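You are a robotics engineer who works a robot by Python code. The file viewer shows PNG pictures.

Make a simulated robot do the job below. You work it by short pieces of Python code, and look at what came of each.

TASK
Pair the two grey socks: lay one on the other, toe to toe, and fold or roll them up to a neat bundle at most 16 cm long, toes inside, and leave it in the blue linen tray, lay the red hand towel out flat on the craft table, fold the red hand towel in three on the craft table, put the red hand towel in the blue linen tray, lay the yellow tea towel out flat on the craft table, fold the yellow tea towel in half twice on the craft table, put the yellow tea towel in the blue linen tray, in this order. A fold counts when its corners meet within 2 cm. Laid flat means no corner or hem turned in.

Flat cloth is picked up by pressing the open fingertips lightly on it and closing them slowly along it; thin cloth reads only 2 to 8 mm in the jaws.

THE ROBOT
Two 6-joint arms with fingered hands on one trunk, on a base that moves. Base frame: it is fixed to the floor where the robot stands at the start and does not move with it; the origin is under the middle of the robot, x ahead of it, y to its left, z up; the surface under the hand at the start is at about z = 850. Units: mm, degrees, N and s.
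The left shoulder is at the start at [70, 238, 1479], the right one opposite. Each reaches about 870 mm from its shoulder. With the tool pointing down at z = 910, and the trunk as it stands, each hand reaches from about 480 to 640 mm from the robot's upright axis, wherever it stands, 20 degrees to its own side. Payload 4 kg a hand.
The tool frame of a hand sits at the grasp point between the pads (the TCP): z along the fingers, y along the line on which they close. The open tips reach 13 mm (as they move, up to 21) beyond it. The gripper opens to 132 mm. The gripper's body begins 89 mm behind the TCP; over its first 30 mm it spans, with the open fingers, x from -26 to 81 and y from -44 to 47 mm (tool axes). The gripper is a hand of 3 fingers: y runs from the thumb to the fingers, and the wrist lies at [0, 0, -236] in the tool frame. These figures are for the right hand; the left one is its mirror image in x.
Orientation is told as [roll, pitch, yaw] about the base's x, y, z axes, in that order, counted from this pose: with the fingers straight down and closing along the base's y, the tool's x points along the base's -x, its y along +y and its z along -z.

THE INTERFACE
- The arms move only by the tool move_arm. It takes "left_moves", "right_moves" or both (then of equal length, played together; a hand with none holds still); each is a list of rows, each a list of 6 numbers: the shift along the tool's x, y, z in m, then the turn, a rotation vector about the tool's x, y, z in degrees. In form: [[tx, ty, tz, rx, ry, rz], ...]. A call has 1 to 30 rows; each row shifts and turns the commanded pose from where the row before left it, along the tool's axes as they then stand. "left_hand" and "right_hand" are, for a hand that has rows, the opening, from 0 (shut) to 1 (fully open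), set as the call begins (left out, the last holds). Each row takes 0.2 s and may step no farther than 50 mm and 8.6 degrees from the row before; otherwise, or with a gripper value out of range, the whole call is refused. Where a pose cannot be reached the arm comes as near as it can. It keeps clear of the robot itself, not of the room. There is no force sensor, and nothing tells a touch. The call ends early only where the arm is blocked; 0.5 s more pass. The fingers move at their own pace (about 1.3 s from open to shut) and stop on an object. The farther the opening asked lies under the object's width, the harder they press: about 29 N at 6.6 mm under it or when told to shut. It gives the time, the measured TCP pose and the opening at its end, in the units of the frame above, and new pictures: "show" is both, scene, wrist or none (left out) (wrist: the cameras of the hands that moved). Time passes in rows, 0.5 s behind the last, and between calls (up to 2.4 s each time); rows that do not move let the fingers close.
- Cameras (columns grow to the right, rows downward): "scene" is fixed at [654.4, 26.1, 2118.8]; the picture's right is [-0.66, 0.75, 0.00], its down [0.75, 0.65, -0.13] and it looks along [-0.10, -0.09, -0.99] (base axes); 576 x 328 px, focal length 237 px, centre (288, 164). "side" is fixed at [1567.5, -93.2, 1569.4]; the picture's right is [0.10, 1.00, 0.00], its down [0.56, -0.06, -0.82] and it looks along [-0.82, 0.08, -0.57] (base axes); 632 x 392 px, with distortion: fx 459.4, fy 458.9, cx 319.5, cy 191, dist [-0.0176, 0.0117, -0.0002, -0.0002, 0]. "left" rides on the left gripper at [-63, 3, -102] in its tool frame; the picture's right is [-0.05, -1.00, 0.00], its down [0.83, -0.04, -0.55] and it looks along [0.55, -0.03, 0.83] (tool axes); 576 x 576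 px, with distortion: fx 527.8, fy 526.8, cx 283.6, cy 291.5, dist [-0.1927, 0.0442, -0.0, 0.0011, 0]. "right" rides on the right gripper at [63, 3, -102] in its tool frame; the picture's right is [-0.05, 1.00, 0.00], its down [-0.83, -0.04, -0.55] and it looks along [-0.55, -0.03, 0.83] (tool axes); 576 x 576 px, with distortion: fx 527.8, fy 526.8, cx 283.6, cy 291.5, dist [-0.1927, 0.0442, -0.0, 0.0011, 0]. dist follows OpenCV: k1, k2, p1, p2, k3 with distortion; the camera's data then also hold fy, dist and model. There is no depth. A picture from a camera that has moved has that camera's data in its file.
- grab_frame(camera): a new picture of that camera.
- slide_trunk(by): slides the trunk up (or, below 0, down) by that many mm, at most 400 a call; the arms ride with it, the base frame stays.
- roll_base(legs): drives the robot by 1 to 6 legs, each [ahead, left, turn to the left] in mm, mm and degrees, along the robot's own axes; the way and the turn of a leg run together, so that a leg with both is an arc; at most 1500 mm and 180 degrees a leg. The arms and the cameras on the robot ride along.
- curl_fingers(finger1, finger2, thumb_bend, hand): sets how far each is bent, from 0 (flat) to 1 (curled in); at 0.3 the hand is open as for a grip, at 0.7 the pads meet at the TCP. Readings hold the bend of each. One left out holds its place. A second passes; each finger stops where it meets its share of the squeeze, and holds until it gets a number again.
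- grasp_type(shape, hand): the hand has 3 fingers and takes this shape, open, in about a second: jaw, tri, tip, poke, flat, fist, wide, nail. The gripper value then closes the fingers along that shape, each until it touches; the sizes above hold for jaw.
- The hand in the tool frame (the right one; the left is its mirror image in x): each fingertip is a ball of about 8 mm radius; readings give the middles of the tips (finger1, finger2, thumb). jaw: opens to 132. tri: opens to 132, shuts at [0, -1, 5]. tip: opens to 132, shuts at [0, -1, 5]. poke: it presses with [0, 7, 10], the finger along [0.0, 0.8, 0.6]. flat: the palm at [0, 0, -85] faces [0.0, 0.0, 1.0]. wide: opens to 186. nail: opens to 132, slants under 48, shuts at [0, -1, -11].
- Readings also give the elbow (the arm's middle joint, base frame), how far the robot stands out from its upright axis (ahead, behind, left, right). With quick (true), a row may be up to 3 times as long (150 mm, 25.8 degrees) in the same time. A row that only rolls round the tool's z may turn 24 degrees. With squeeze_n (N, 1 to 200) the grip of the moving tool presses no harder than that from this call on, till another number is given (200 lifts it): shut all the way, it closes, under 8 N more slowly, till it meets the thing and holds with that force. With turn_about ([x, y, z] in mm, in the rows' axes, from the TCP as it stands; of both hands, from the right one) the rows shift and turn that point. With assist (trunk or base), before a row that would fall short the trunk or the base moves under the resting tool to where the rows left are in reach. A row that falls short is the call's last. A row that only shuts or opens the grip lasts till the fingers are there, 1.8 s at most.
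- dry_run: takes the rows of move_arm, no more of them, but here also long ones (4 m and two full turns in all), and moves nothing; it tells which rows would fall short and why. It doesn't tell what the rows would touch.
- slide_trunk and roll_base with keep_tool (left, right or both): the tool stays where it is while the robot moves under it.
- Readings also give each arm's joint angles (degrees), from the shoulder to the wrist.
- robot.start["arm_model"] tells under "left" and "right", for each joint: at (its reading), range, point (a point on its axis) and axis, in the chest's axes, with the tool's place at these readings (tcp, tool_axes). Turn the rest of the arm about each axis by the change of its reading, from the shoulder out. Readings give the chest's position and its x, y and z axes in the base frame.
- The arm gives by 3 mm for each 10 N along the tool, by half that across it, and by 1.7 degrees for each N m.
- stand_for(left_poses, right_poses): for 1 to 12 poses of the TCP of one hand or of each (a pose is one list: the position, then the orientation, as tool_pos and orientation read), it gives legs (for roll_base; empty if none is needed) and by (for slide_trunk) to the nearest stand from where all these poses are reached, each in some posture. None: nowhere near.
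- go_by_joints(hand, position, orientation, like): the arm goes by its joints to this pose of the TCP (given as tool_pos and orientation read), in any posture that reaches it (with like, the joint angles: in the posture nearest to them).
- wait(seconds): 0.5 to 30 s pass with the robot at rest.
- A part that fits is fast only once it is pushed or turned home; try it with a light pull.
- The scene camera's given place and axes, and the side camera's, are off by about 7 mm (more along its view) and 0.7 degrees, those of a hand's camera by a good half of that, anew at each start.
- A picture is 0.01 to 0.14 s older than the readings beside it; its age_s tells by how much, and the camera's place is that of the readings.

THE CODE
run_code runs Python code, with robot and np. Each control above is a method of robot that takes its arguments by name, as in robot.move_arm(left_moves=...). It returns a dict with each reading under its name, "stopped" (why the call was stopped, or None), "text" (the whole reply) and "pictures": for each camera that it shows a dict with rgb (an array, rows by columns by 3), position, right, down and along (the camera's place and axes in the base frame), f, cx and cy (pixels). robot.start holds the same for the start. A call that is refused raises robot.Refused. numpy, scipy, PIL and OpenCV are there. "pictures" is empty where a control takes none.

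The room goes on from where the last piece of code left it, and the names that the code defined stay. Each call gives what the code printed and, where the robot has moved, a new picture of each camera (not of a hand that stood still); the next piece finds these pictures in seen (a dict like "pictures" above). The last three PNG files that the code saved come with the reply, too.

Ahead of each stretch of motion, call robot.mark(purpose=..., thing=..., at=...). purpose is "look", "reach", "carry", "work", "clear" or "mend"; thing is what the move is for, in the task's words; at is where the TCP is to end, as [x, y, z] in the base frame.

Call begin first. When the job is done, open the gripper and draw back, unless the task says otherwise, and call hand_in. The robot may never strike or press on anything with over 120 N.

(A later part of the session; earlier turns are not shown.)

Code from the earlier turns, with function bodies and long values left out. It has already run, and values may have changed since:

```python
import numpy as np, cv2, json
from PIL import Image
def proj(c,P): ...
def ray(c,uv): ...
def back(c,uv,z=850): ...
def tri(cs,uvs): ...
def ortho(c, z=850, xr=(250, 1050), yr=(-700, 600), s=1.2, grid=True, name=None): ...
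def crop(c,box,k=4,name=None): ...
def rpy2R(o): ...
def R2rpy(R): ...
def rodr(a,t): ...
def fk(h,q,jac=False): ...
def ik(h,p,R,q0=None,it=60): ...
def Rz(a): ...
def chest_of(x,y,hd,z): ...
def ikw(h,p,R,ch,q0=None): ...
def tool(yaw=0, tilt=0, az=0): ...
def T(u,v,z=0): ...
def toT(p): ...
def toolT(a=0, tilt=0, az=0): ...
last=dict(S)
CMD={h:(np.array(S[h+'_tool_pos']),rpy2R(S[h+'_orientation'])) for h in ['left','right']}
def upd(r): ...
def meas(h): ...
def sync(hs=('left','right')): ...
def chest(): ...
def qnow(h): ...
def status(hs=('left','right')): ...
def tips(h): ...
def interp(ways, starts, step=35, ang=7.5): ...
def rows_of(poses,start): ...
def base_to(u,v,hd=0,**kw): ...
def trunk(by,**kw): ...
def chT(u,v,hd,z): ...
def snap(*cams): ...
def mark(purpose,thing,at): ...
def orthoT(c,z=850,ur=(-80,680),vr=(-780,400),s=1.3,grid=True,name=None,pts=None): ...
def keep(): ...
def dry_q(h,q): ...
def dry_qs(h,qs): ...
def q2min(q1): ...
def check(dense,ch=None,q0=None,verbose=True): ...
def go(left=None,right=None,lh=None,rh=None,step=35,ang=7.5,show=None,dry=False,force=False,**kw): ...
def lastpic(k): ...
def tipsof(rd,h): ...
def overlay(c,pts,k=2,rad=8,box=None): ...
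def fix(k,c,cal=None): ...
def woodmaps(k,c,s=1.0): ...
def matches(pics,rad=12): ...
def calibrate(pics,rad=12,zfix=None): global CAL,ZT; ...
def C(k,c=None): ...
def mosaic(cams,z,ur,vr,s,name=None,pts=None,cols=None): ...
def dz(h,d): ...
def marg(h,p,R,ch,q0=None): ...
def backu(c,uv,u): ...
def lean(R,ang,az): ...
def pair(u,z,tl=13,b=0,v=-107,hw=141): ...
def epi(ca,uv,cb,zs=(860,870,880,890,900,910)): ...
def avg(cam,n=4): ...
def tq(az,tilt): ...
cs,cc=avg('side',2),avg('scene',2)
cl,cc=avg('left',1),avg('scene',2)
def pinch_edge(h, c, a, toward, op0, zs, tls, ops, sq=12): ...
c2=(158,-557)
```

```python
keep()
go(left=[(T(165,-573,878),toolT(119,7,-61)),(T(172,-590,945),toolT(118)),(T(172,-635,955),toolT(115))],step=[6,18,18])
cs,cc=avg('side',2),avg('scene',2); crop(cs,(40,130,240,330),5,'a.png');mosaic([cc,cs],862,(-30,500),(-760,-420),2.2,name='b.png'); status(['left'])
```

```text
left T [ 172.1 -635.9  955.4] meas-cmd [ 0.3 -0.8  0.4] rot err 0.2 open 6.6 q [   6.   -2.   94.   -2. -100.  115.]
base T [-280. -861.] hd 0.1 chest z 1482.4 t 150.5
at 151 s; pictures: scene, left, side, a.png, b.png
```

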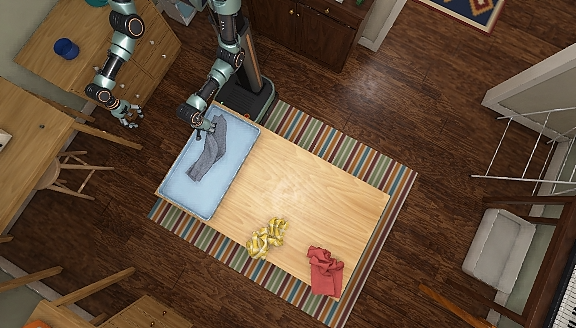

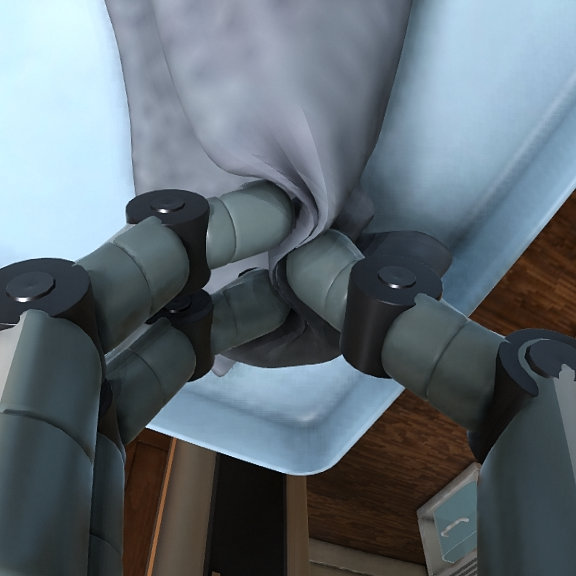

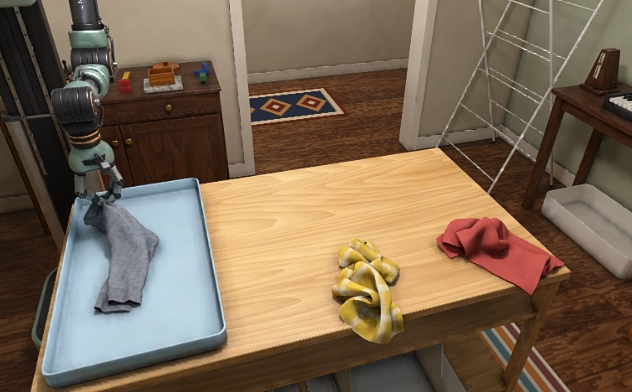

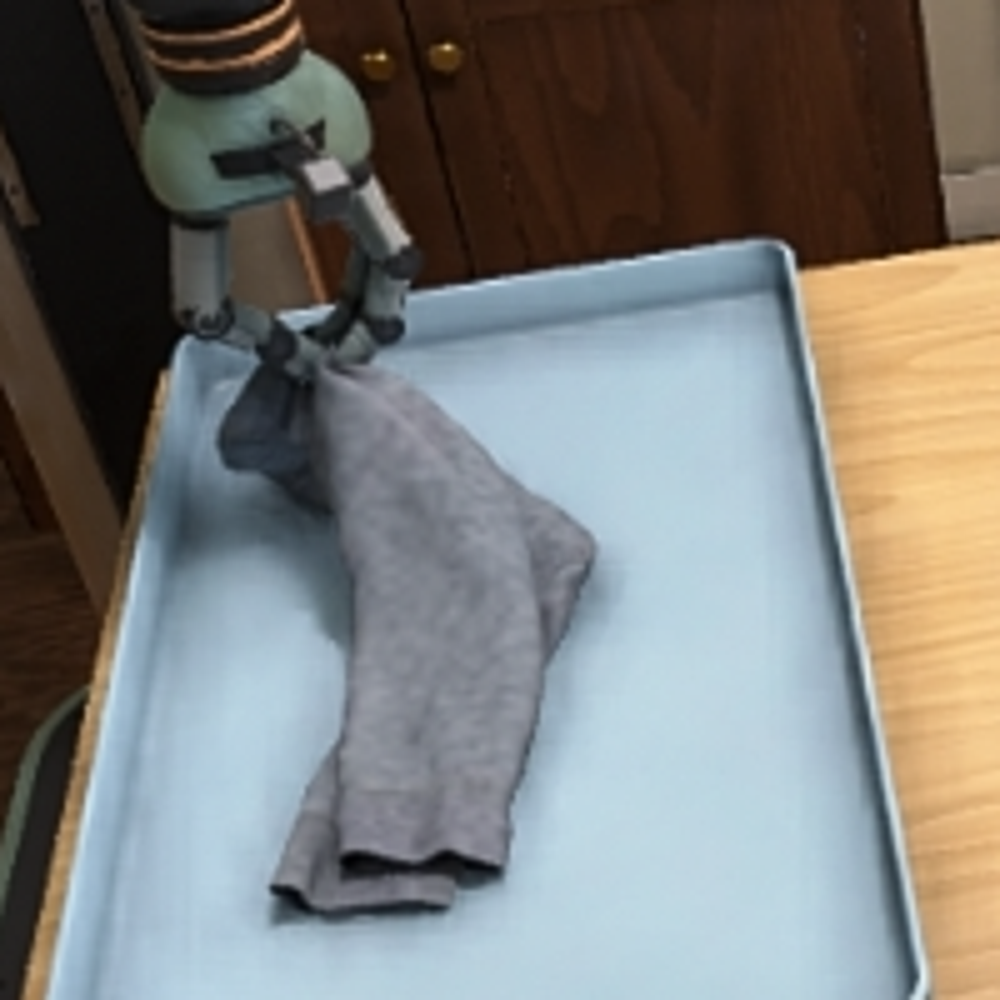

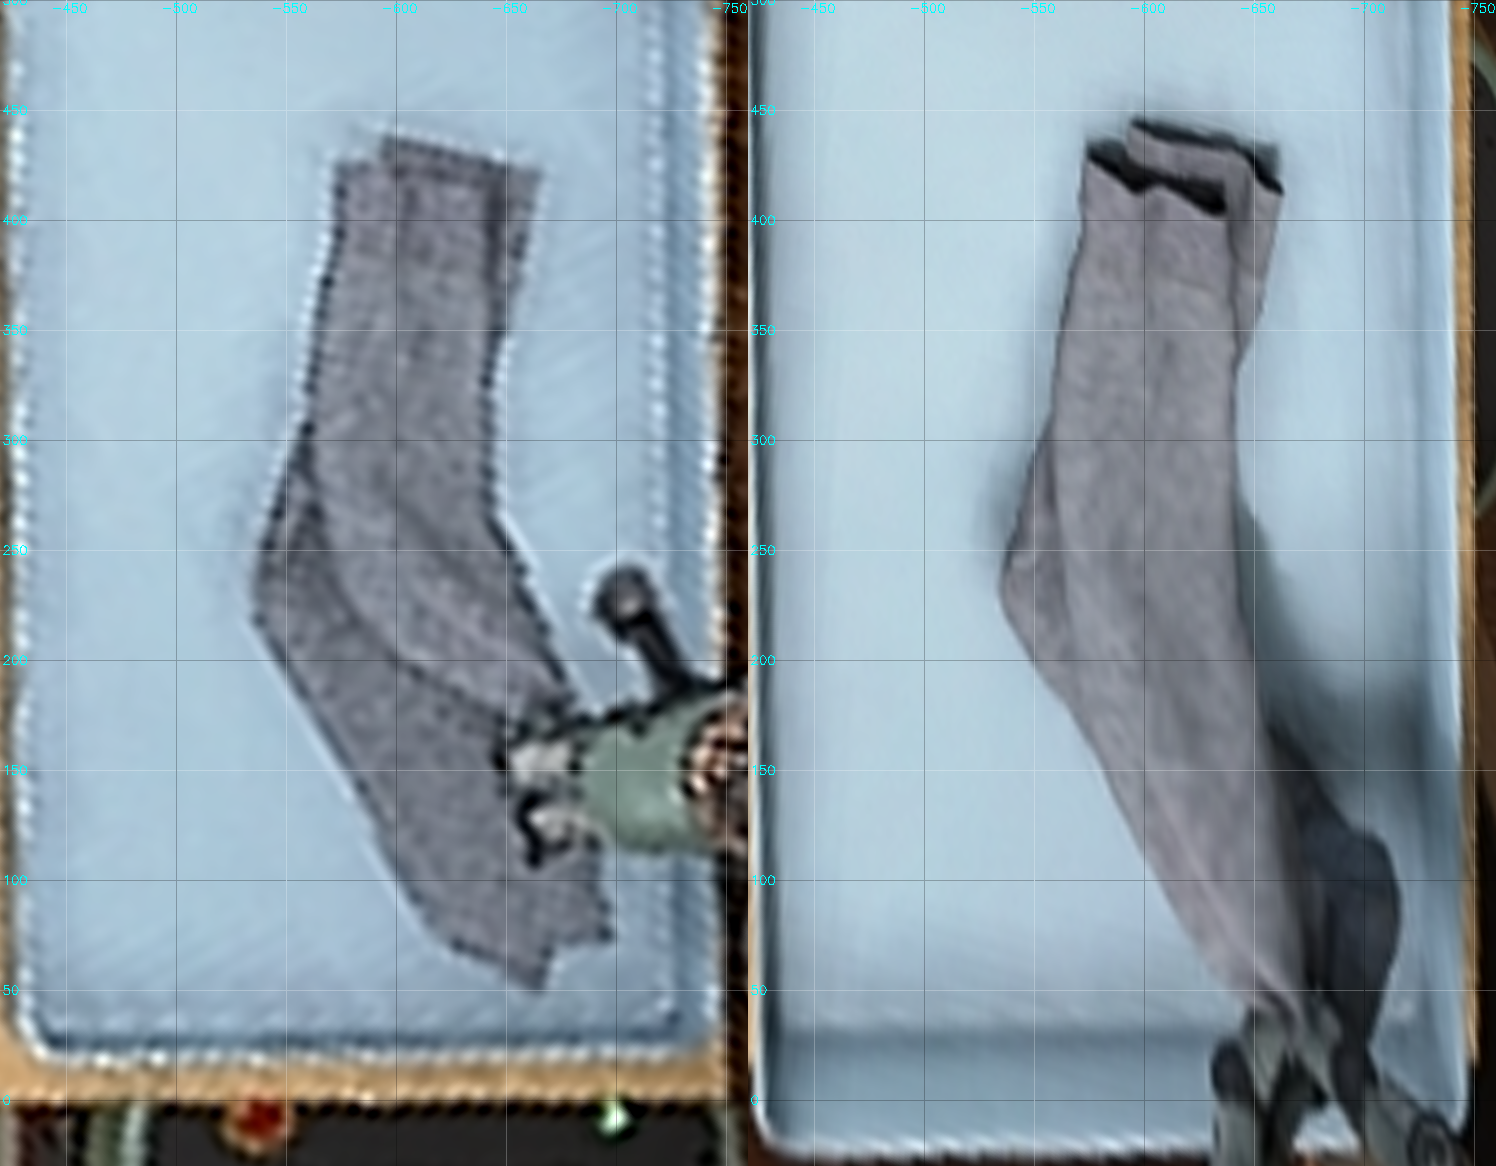

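```python
keep()
go(left=[(T(160,-648,928),toolT(116)),(T(157,-626,896),toolT(117)),(T(158,-604,877),toolT(118))],step=12)
cs,cc=avg('side',2),avg('scene',2); mosaic([cc,cs],862,(-30,500),(-760,-420),2.2,name='b.png'); status(['left'])
```

```text
left T [ 154.1 -604.4  879.1] meas-cmd [-3.8 -1.2  2.1] rot err 0.2 open 6.2 q [  4.   2.  83.   2. -86. 118.]
base T [-280. -861.] hd 0.1 chest z 1482.4 t 154.2
at 154 s; pictures: scene, left, side, b.png
```

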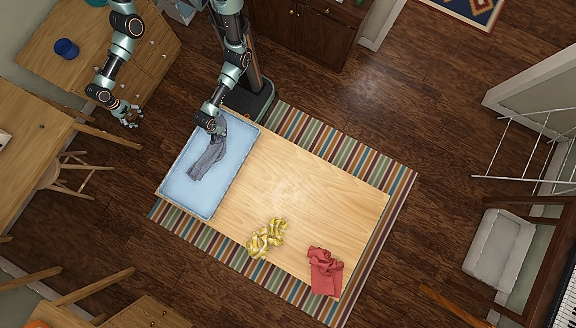

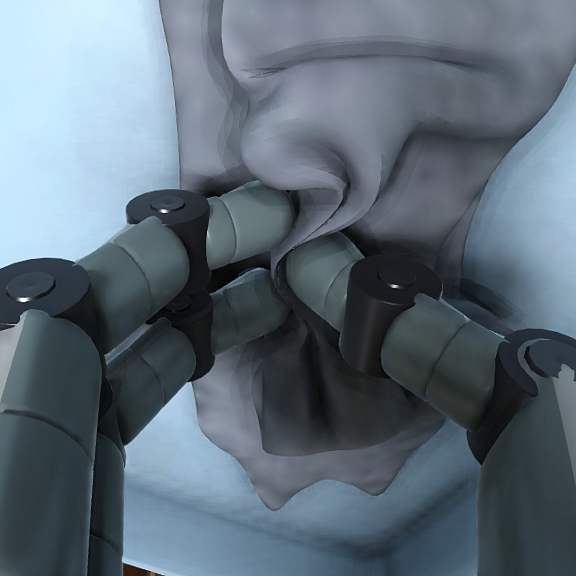

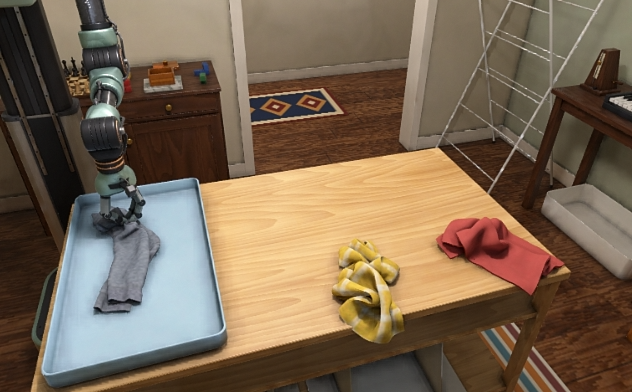

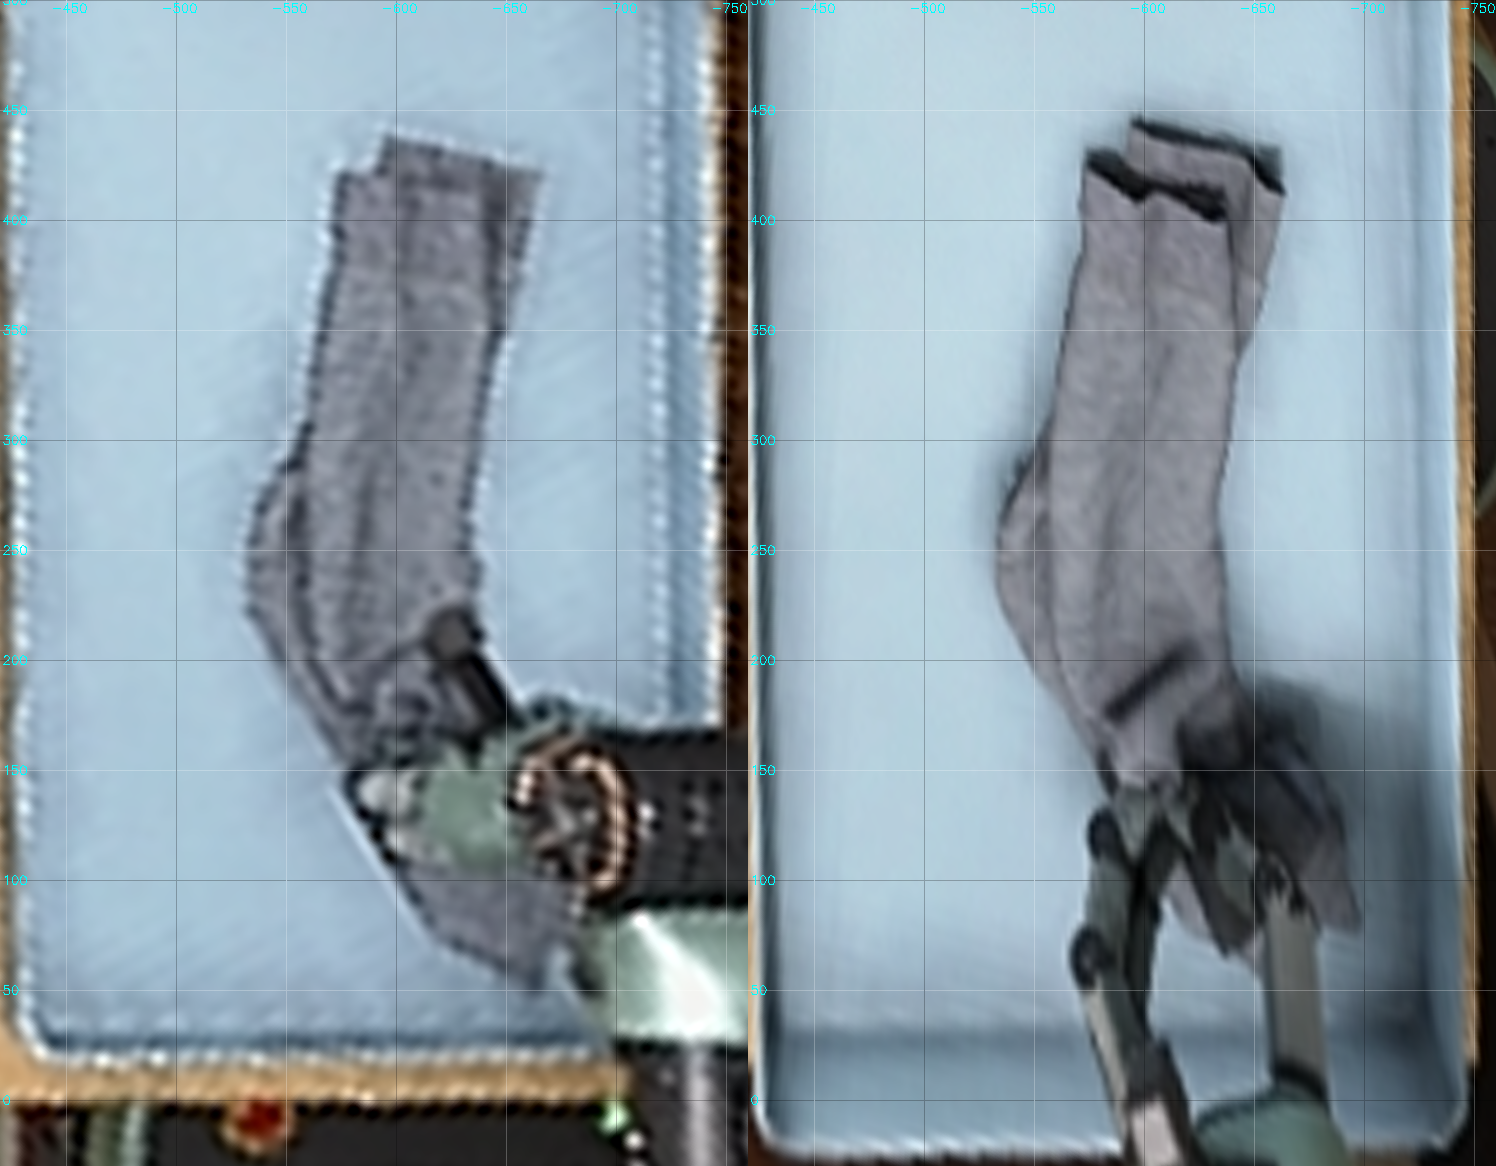

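```python
keep()
go(left=[(T(142,-610,880),toolT(118))],step=7)
mark('clear','top grey sock',T(130,-625,930))
go(left=[(T(141,-607,880),toolT(118)),(T(139,-603,884),toolT(118)),(T(135,-610,925),toolT(100)),(T(115,-635,935),toolT(60))],step=[3,4,20,20],lh=0.3,ang=8.5)
cs,cc,cl=avg('side',2),avg('scene',2),avg('left',1); mosaic([cc,cs,cl],862,(-30,480),(-740,-490),2.2,name='b.png'); status(['left'])
```

```text
left T [ 113.4 -635.4  937.3] meas-cmd [-1.5 -0.7  2.3] rot err 0.1 open 39.7 q [ -4.  -2. 102.  -3. -98.  60.]
base T [-280. -861.] hd 0.1 chest z 1483.4 t 157.9
at 158 s; pictures: scene, left, side, b.png
```

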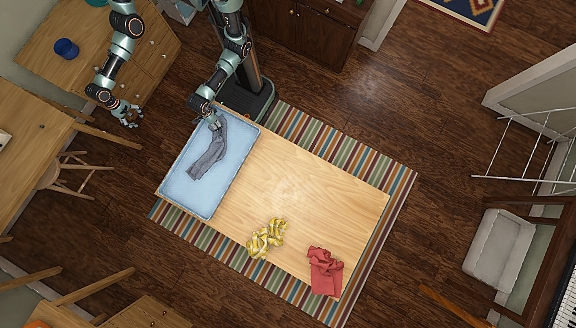

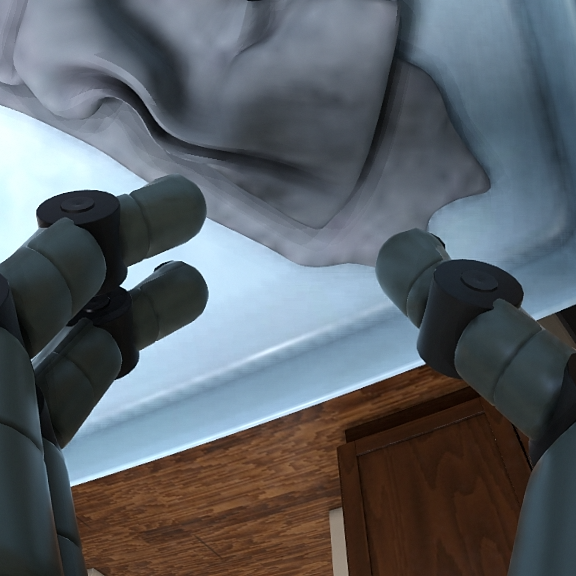

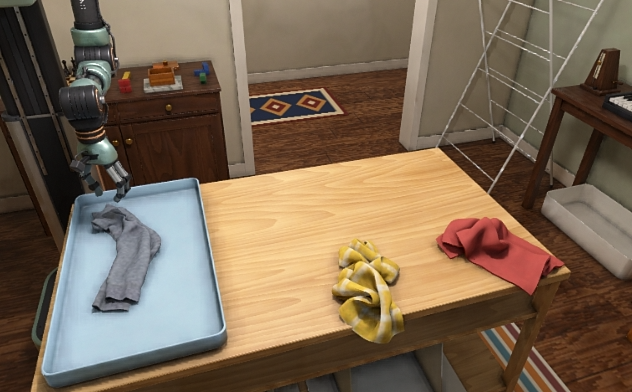

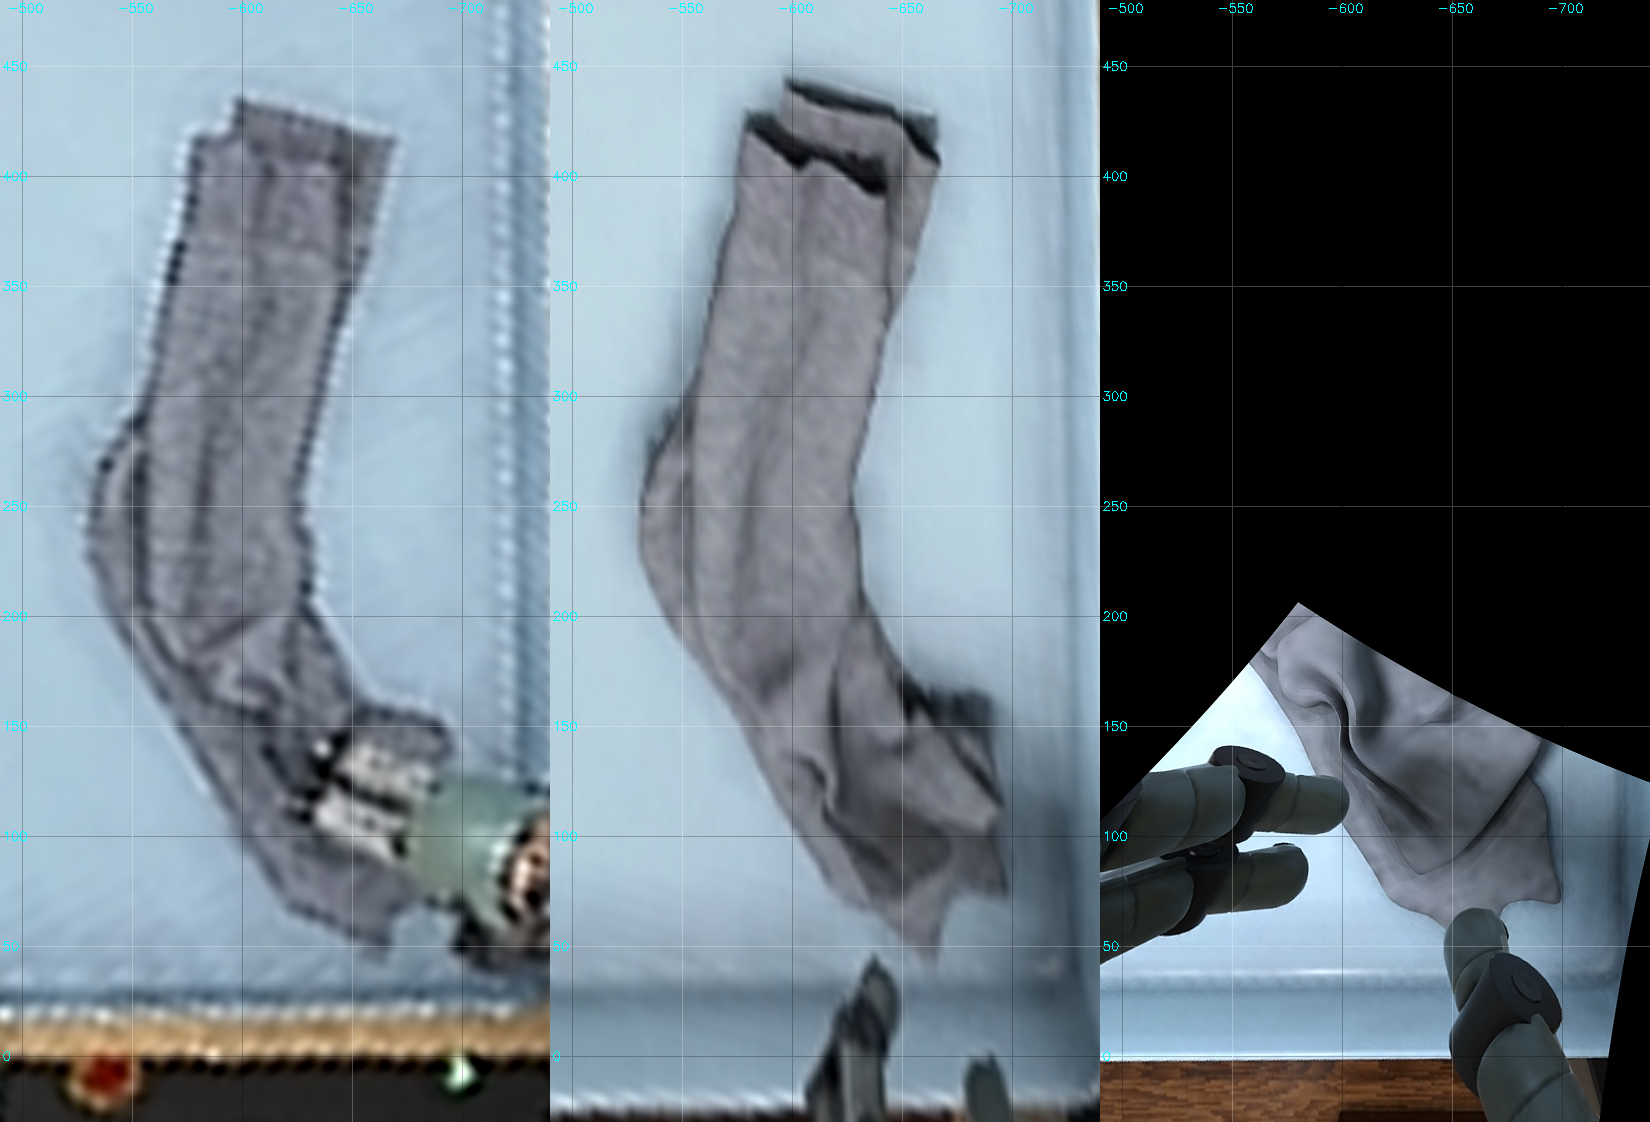

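```python
keep()
cs=avg('side',6); im=np.array(crop(cs,(85,195,165,265),16)).astype(float); im=np.clip((im-60)*2.0,0,255).astype(np.uint8); Image.fromarray(im).save('a.png')
cc=avg('scene',6); im=np.array(crop(cc,(195,105,240,150),24)).astype(float); im=np.clip((im-60)*2.0,0,255).astype(np.uint8); Image.fromarray(im).save('b.png')
```

```text
at 158 s; pictures: a.png, b.png
```

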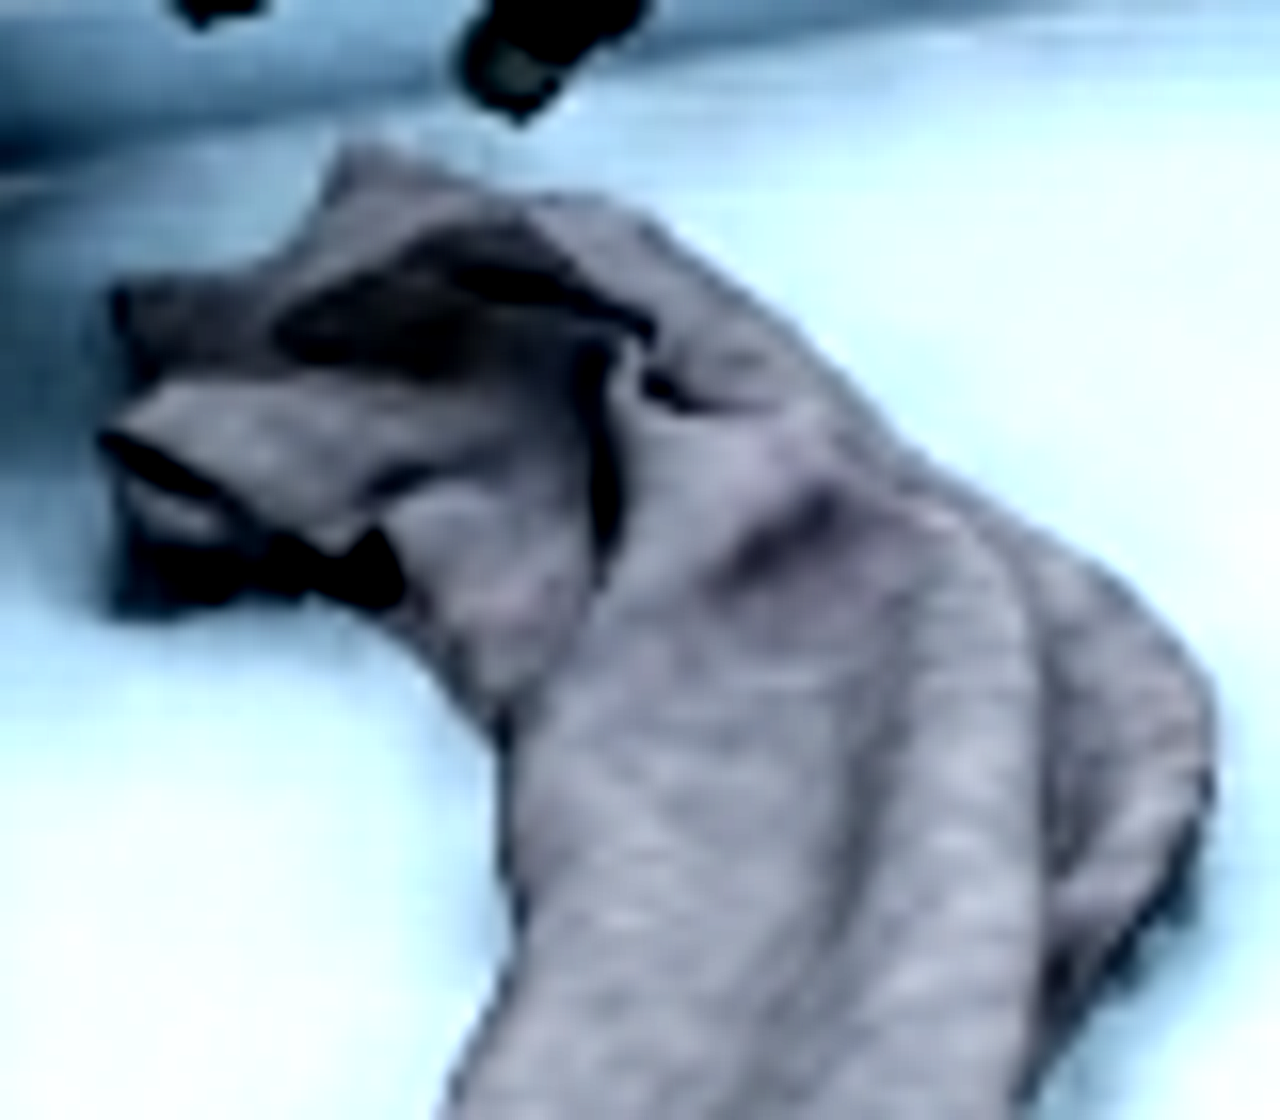

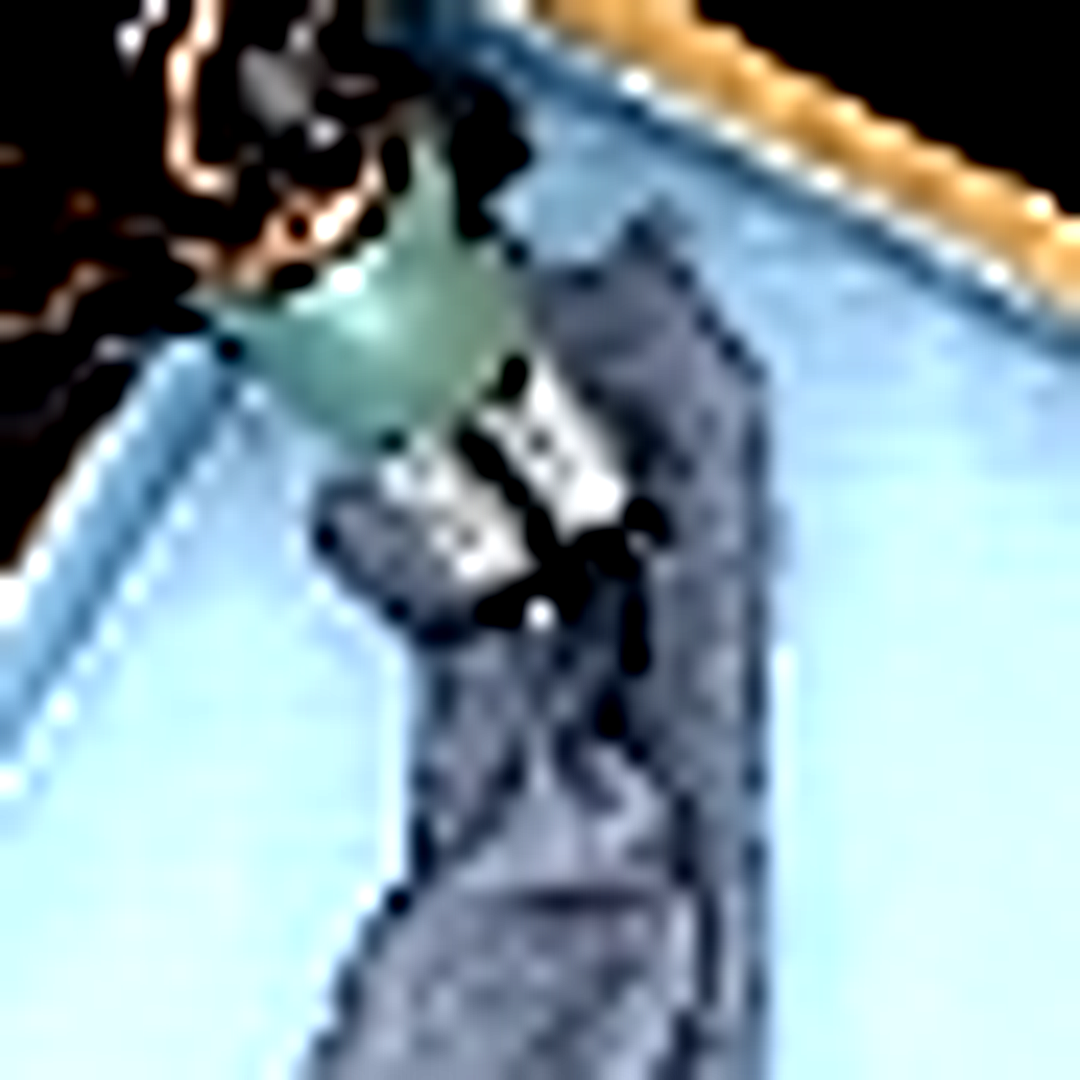

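```python
mark('mend','toes of the two grey socks',T(269,-592,893))
c3=(104,-653.5)
go(left=[(T(*c3,915),toolT(36,4,30)),(T(*c3,885),toolT(30.5,5,30.5)),(T(*c3,870),toolT(30.5,5,30.5))],lh=0.72,step=[12,15,5],show='wrist')
print(toT(tips('left')).round(1),(meas('left')[0]-CMD['left'][0]).round(1))
Image.fromarray(lastpic('left')[1]['rgb']).save('a.png')
pinch_edge('left',c3,30.5,30.5,94,(869.5,869.5),(6,7.5),(75,55),12)
```

```text
[[ 155.1 -634.9  870.7]
 [ 144.  -614.   870.9]
 [  52.3 -682.4  863.1]] [-2.7  0.3  1.6]
86.3 [[156.5, -634.6, 873.3], [143.0, -615.0, 871.8], [62.3, -676.9, 864.1]] [-3.4 -1.4  3.5]
59.7 [[157.3, -635.8, 871.3], [145.8, -614.6, 871.2], [85.5, -664.4, 862.8]] [-1.3 -1.4  2.2]
at 161 s; pictures: scene, left, side, a.png
```

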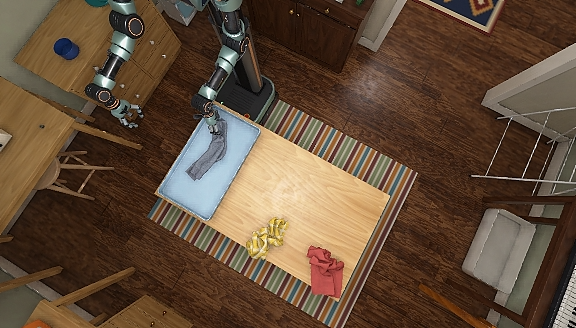

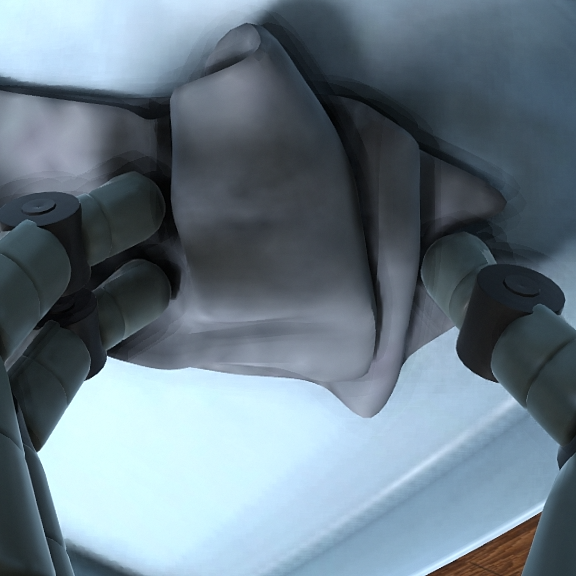

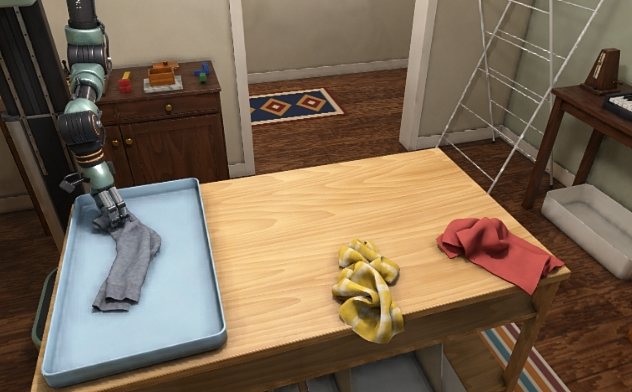

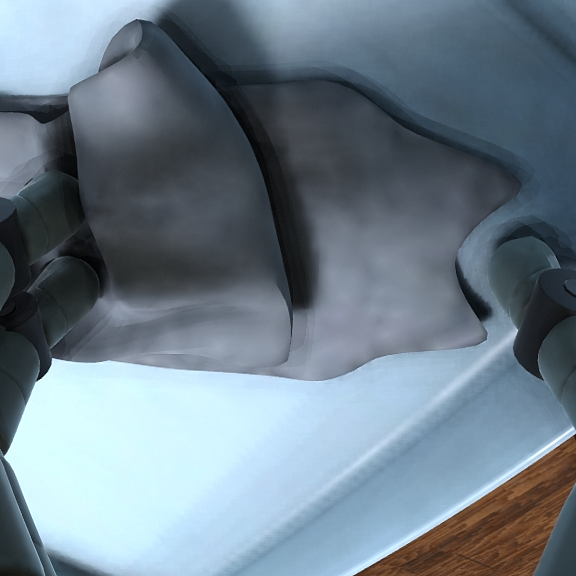

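```python
keep()
pinch_edge('left',c3,30.5,30.5,94,(870,870.5,871.5),(9,10,10),(35,17,0),14)
pc=toT(CMD['left'][0]); print(pc)
go(left=[(T(144,-630,884),toolT(30,8,30)),(T(158,-620,908),toolT(25)),(T(186,-604,926),toolT(15,8,195))],step=[8,12,12])
status(['left'])
cs,cc=avg('side',2),avg('scene',2); crop(cs,(60,160,200,330),6,'a.png');
```

```text
40.4 [[157.7, -635.0, 871.7], [144.4, -614.6, 869.5], [102.1, -654.1, 863.0]] [-2.5 -1.4  1.9]
25.1 [[154.1, -636.9, 871.9], [141.7, -616.5, 872.0], [122.1, -641.4, 868.1]] [-2.2 -0.5  1.4]
8.7 [[156.6, -634.5, 869.8], [144.4, -613.9, 870.2], [126.7, -637.9, 867.4]] [-2.3 -0.2  2.4]
[ 141.0500539  -631.67585039  871.5       ]
left T [ 184.9 -602.8  927.3] meas-cmd [-1.3  0.9  1.3] rot err 0.2 open 0.9 q [  14.    4.   78.    6. -100.   14.]
base T [-280. -861.] hd 0.1 chest z 1482.6 t 166.8
at 167 s; pictures: scene, left, side, a.png
```

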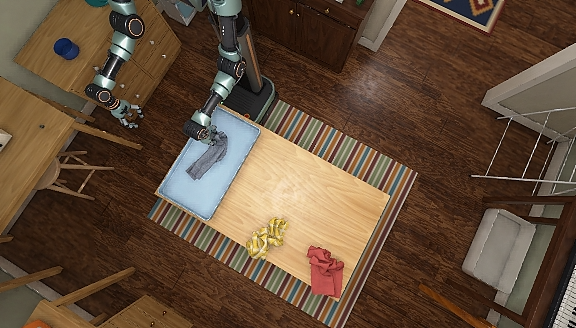

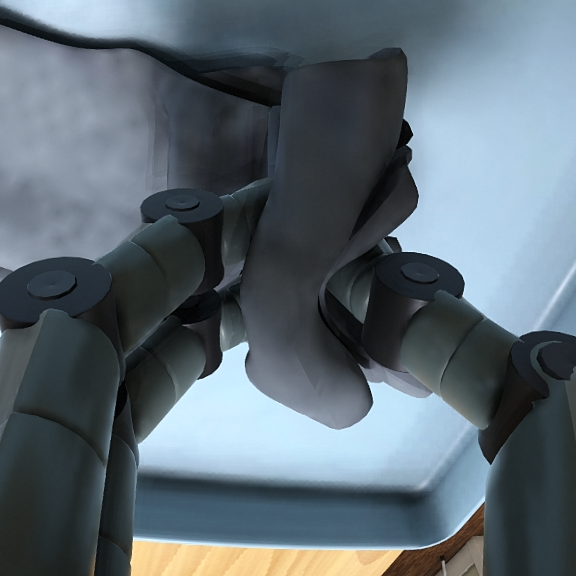

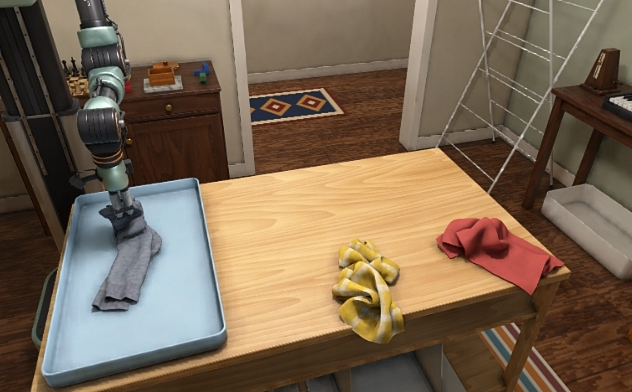

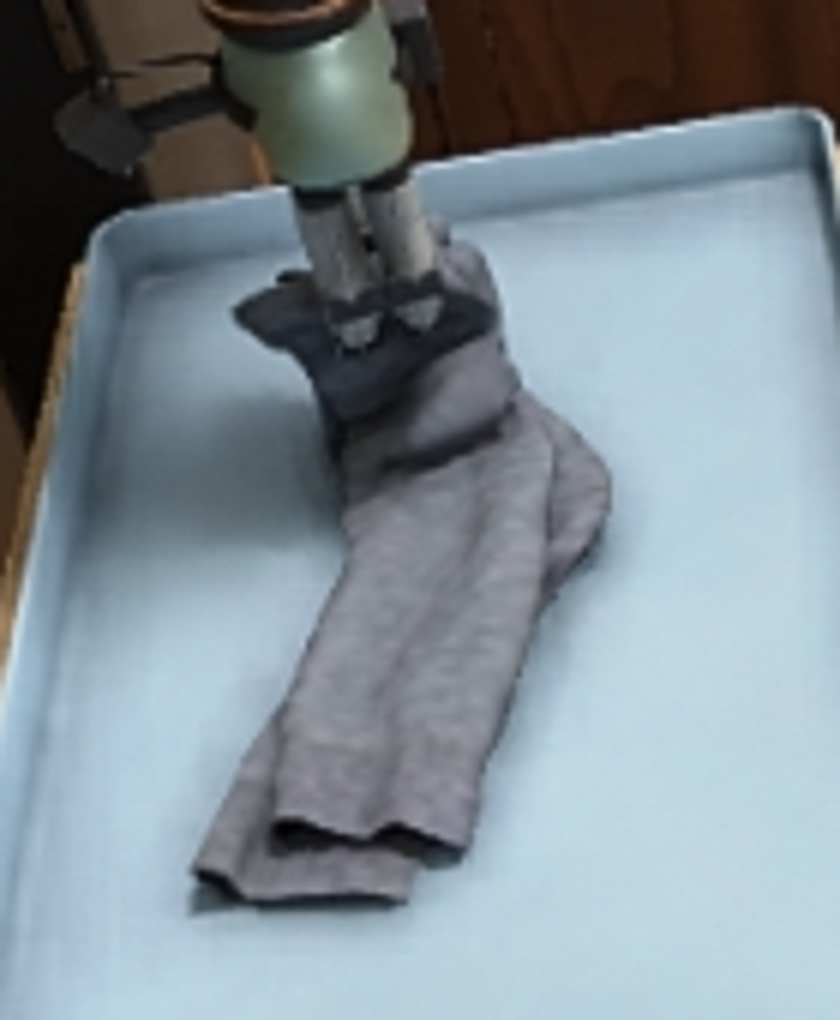

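```python
keep()
go(left=[(T(218,-592,924),toolT(6,8,186)),(T(246,-586,908),toolT(0,8,180)),(T(262,-584,890),toolT(-2,7,180))],step=12)
status(['left'])
cs,cc=avg('side',2),avg('scene',2); crop(cs,(60,160,200,330),6,'a.png');mosaic([cc,cs],865,(50,480),(-740,-490),2.4,name='b.png');
```

```text
left T [ 259.3 -584.   890.9] meas-cmd [-2.7 -0.5  0.9] rot err 0.3 open 0.9 q [ 32.   4.  44.   3. -83.  -4.]
base T [-280. -861.] hd 0.1 chest z 1482.7 t 168.9
at 169 s; pictures: scene, left, side, a.png, b.png
```

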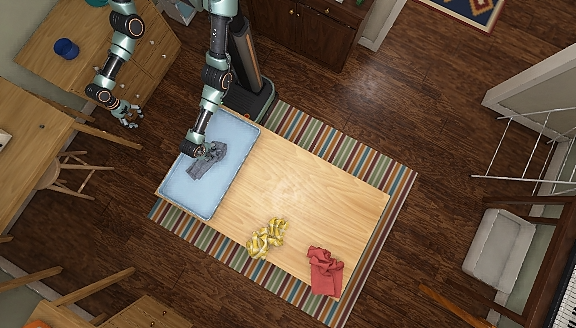

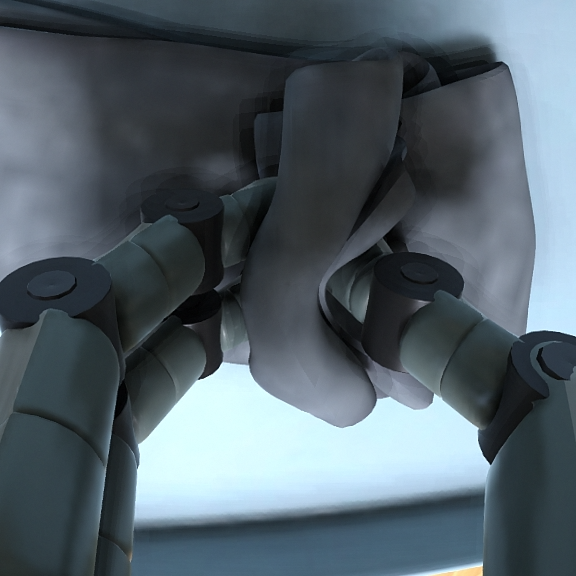

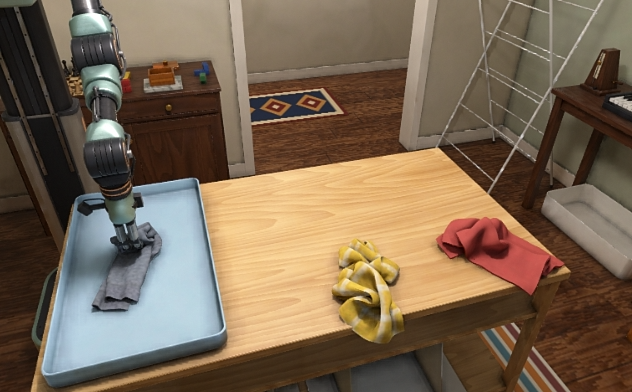

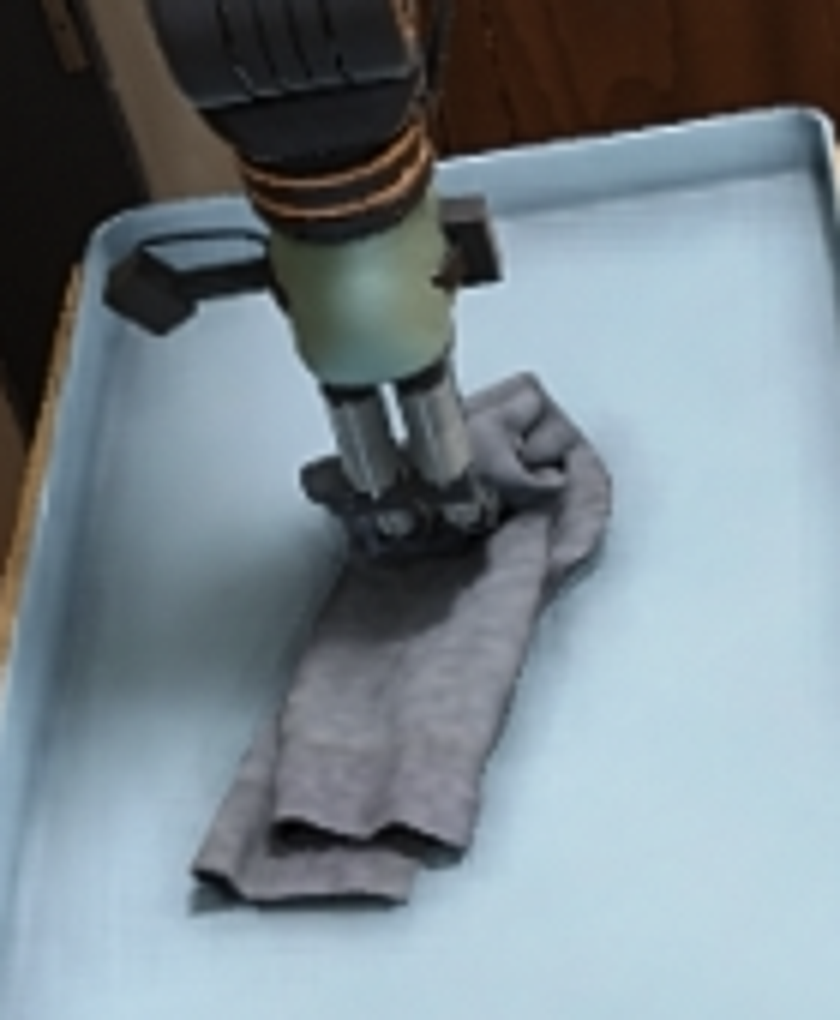

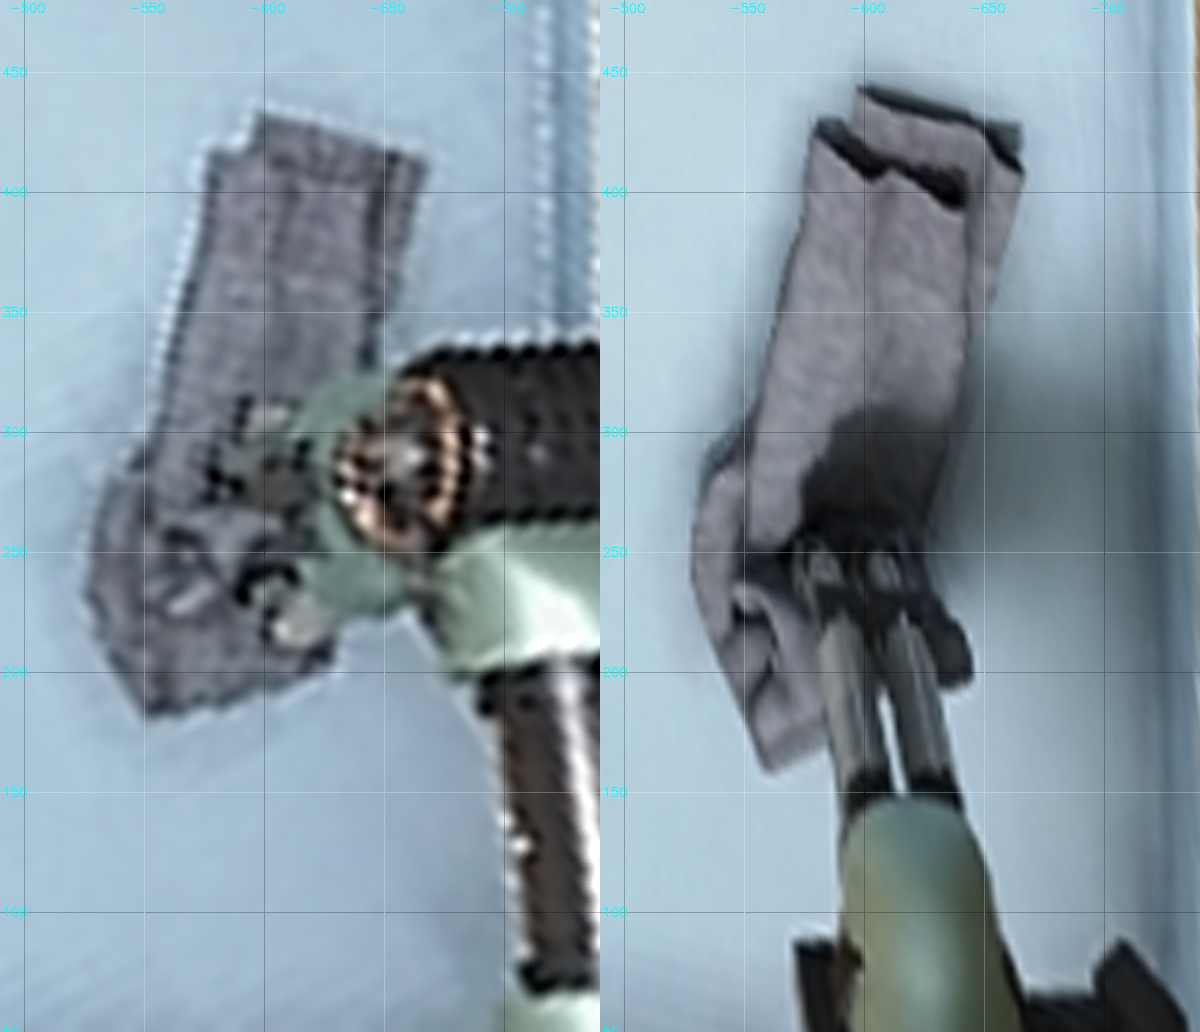

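```python
keep()
go(left=[(T(270,-584,884),toolT(-2,5,180)),(T(270,-584,875),toolT(-2,3,180))],step=5)
print((meas('left')[0]-CMD['left'][0]).round(1))
go(left=[(T(230,-584,875),toolT(-2,3,180))],step=10)
print((meas('left')[0]-CMD['left'][0]).round(1))
cs,cc=avg('side',2),avg('scene',2); mosaic([cc,cs],865,(50,480),(-740,-490),2.4,name='b.png');
```

```text
[-2.5 -1.1  3.2]
[-2.2 -0.9  1.5]
at 171 s; pictures: scene, left, side, b.png
```

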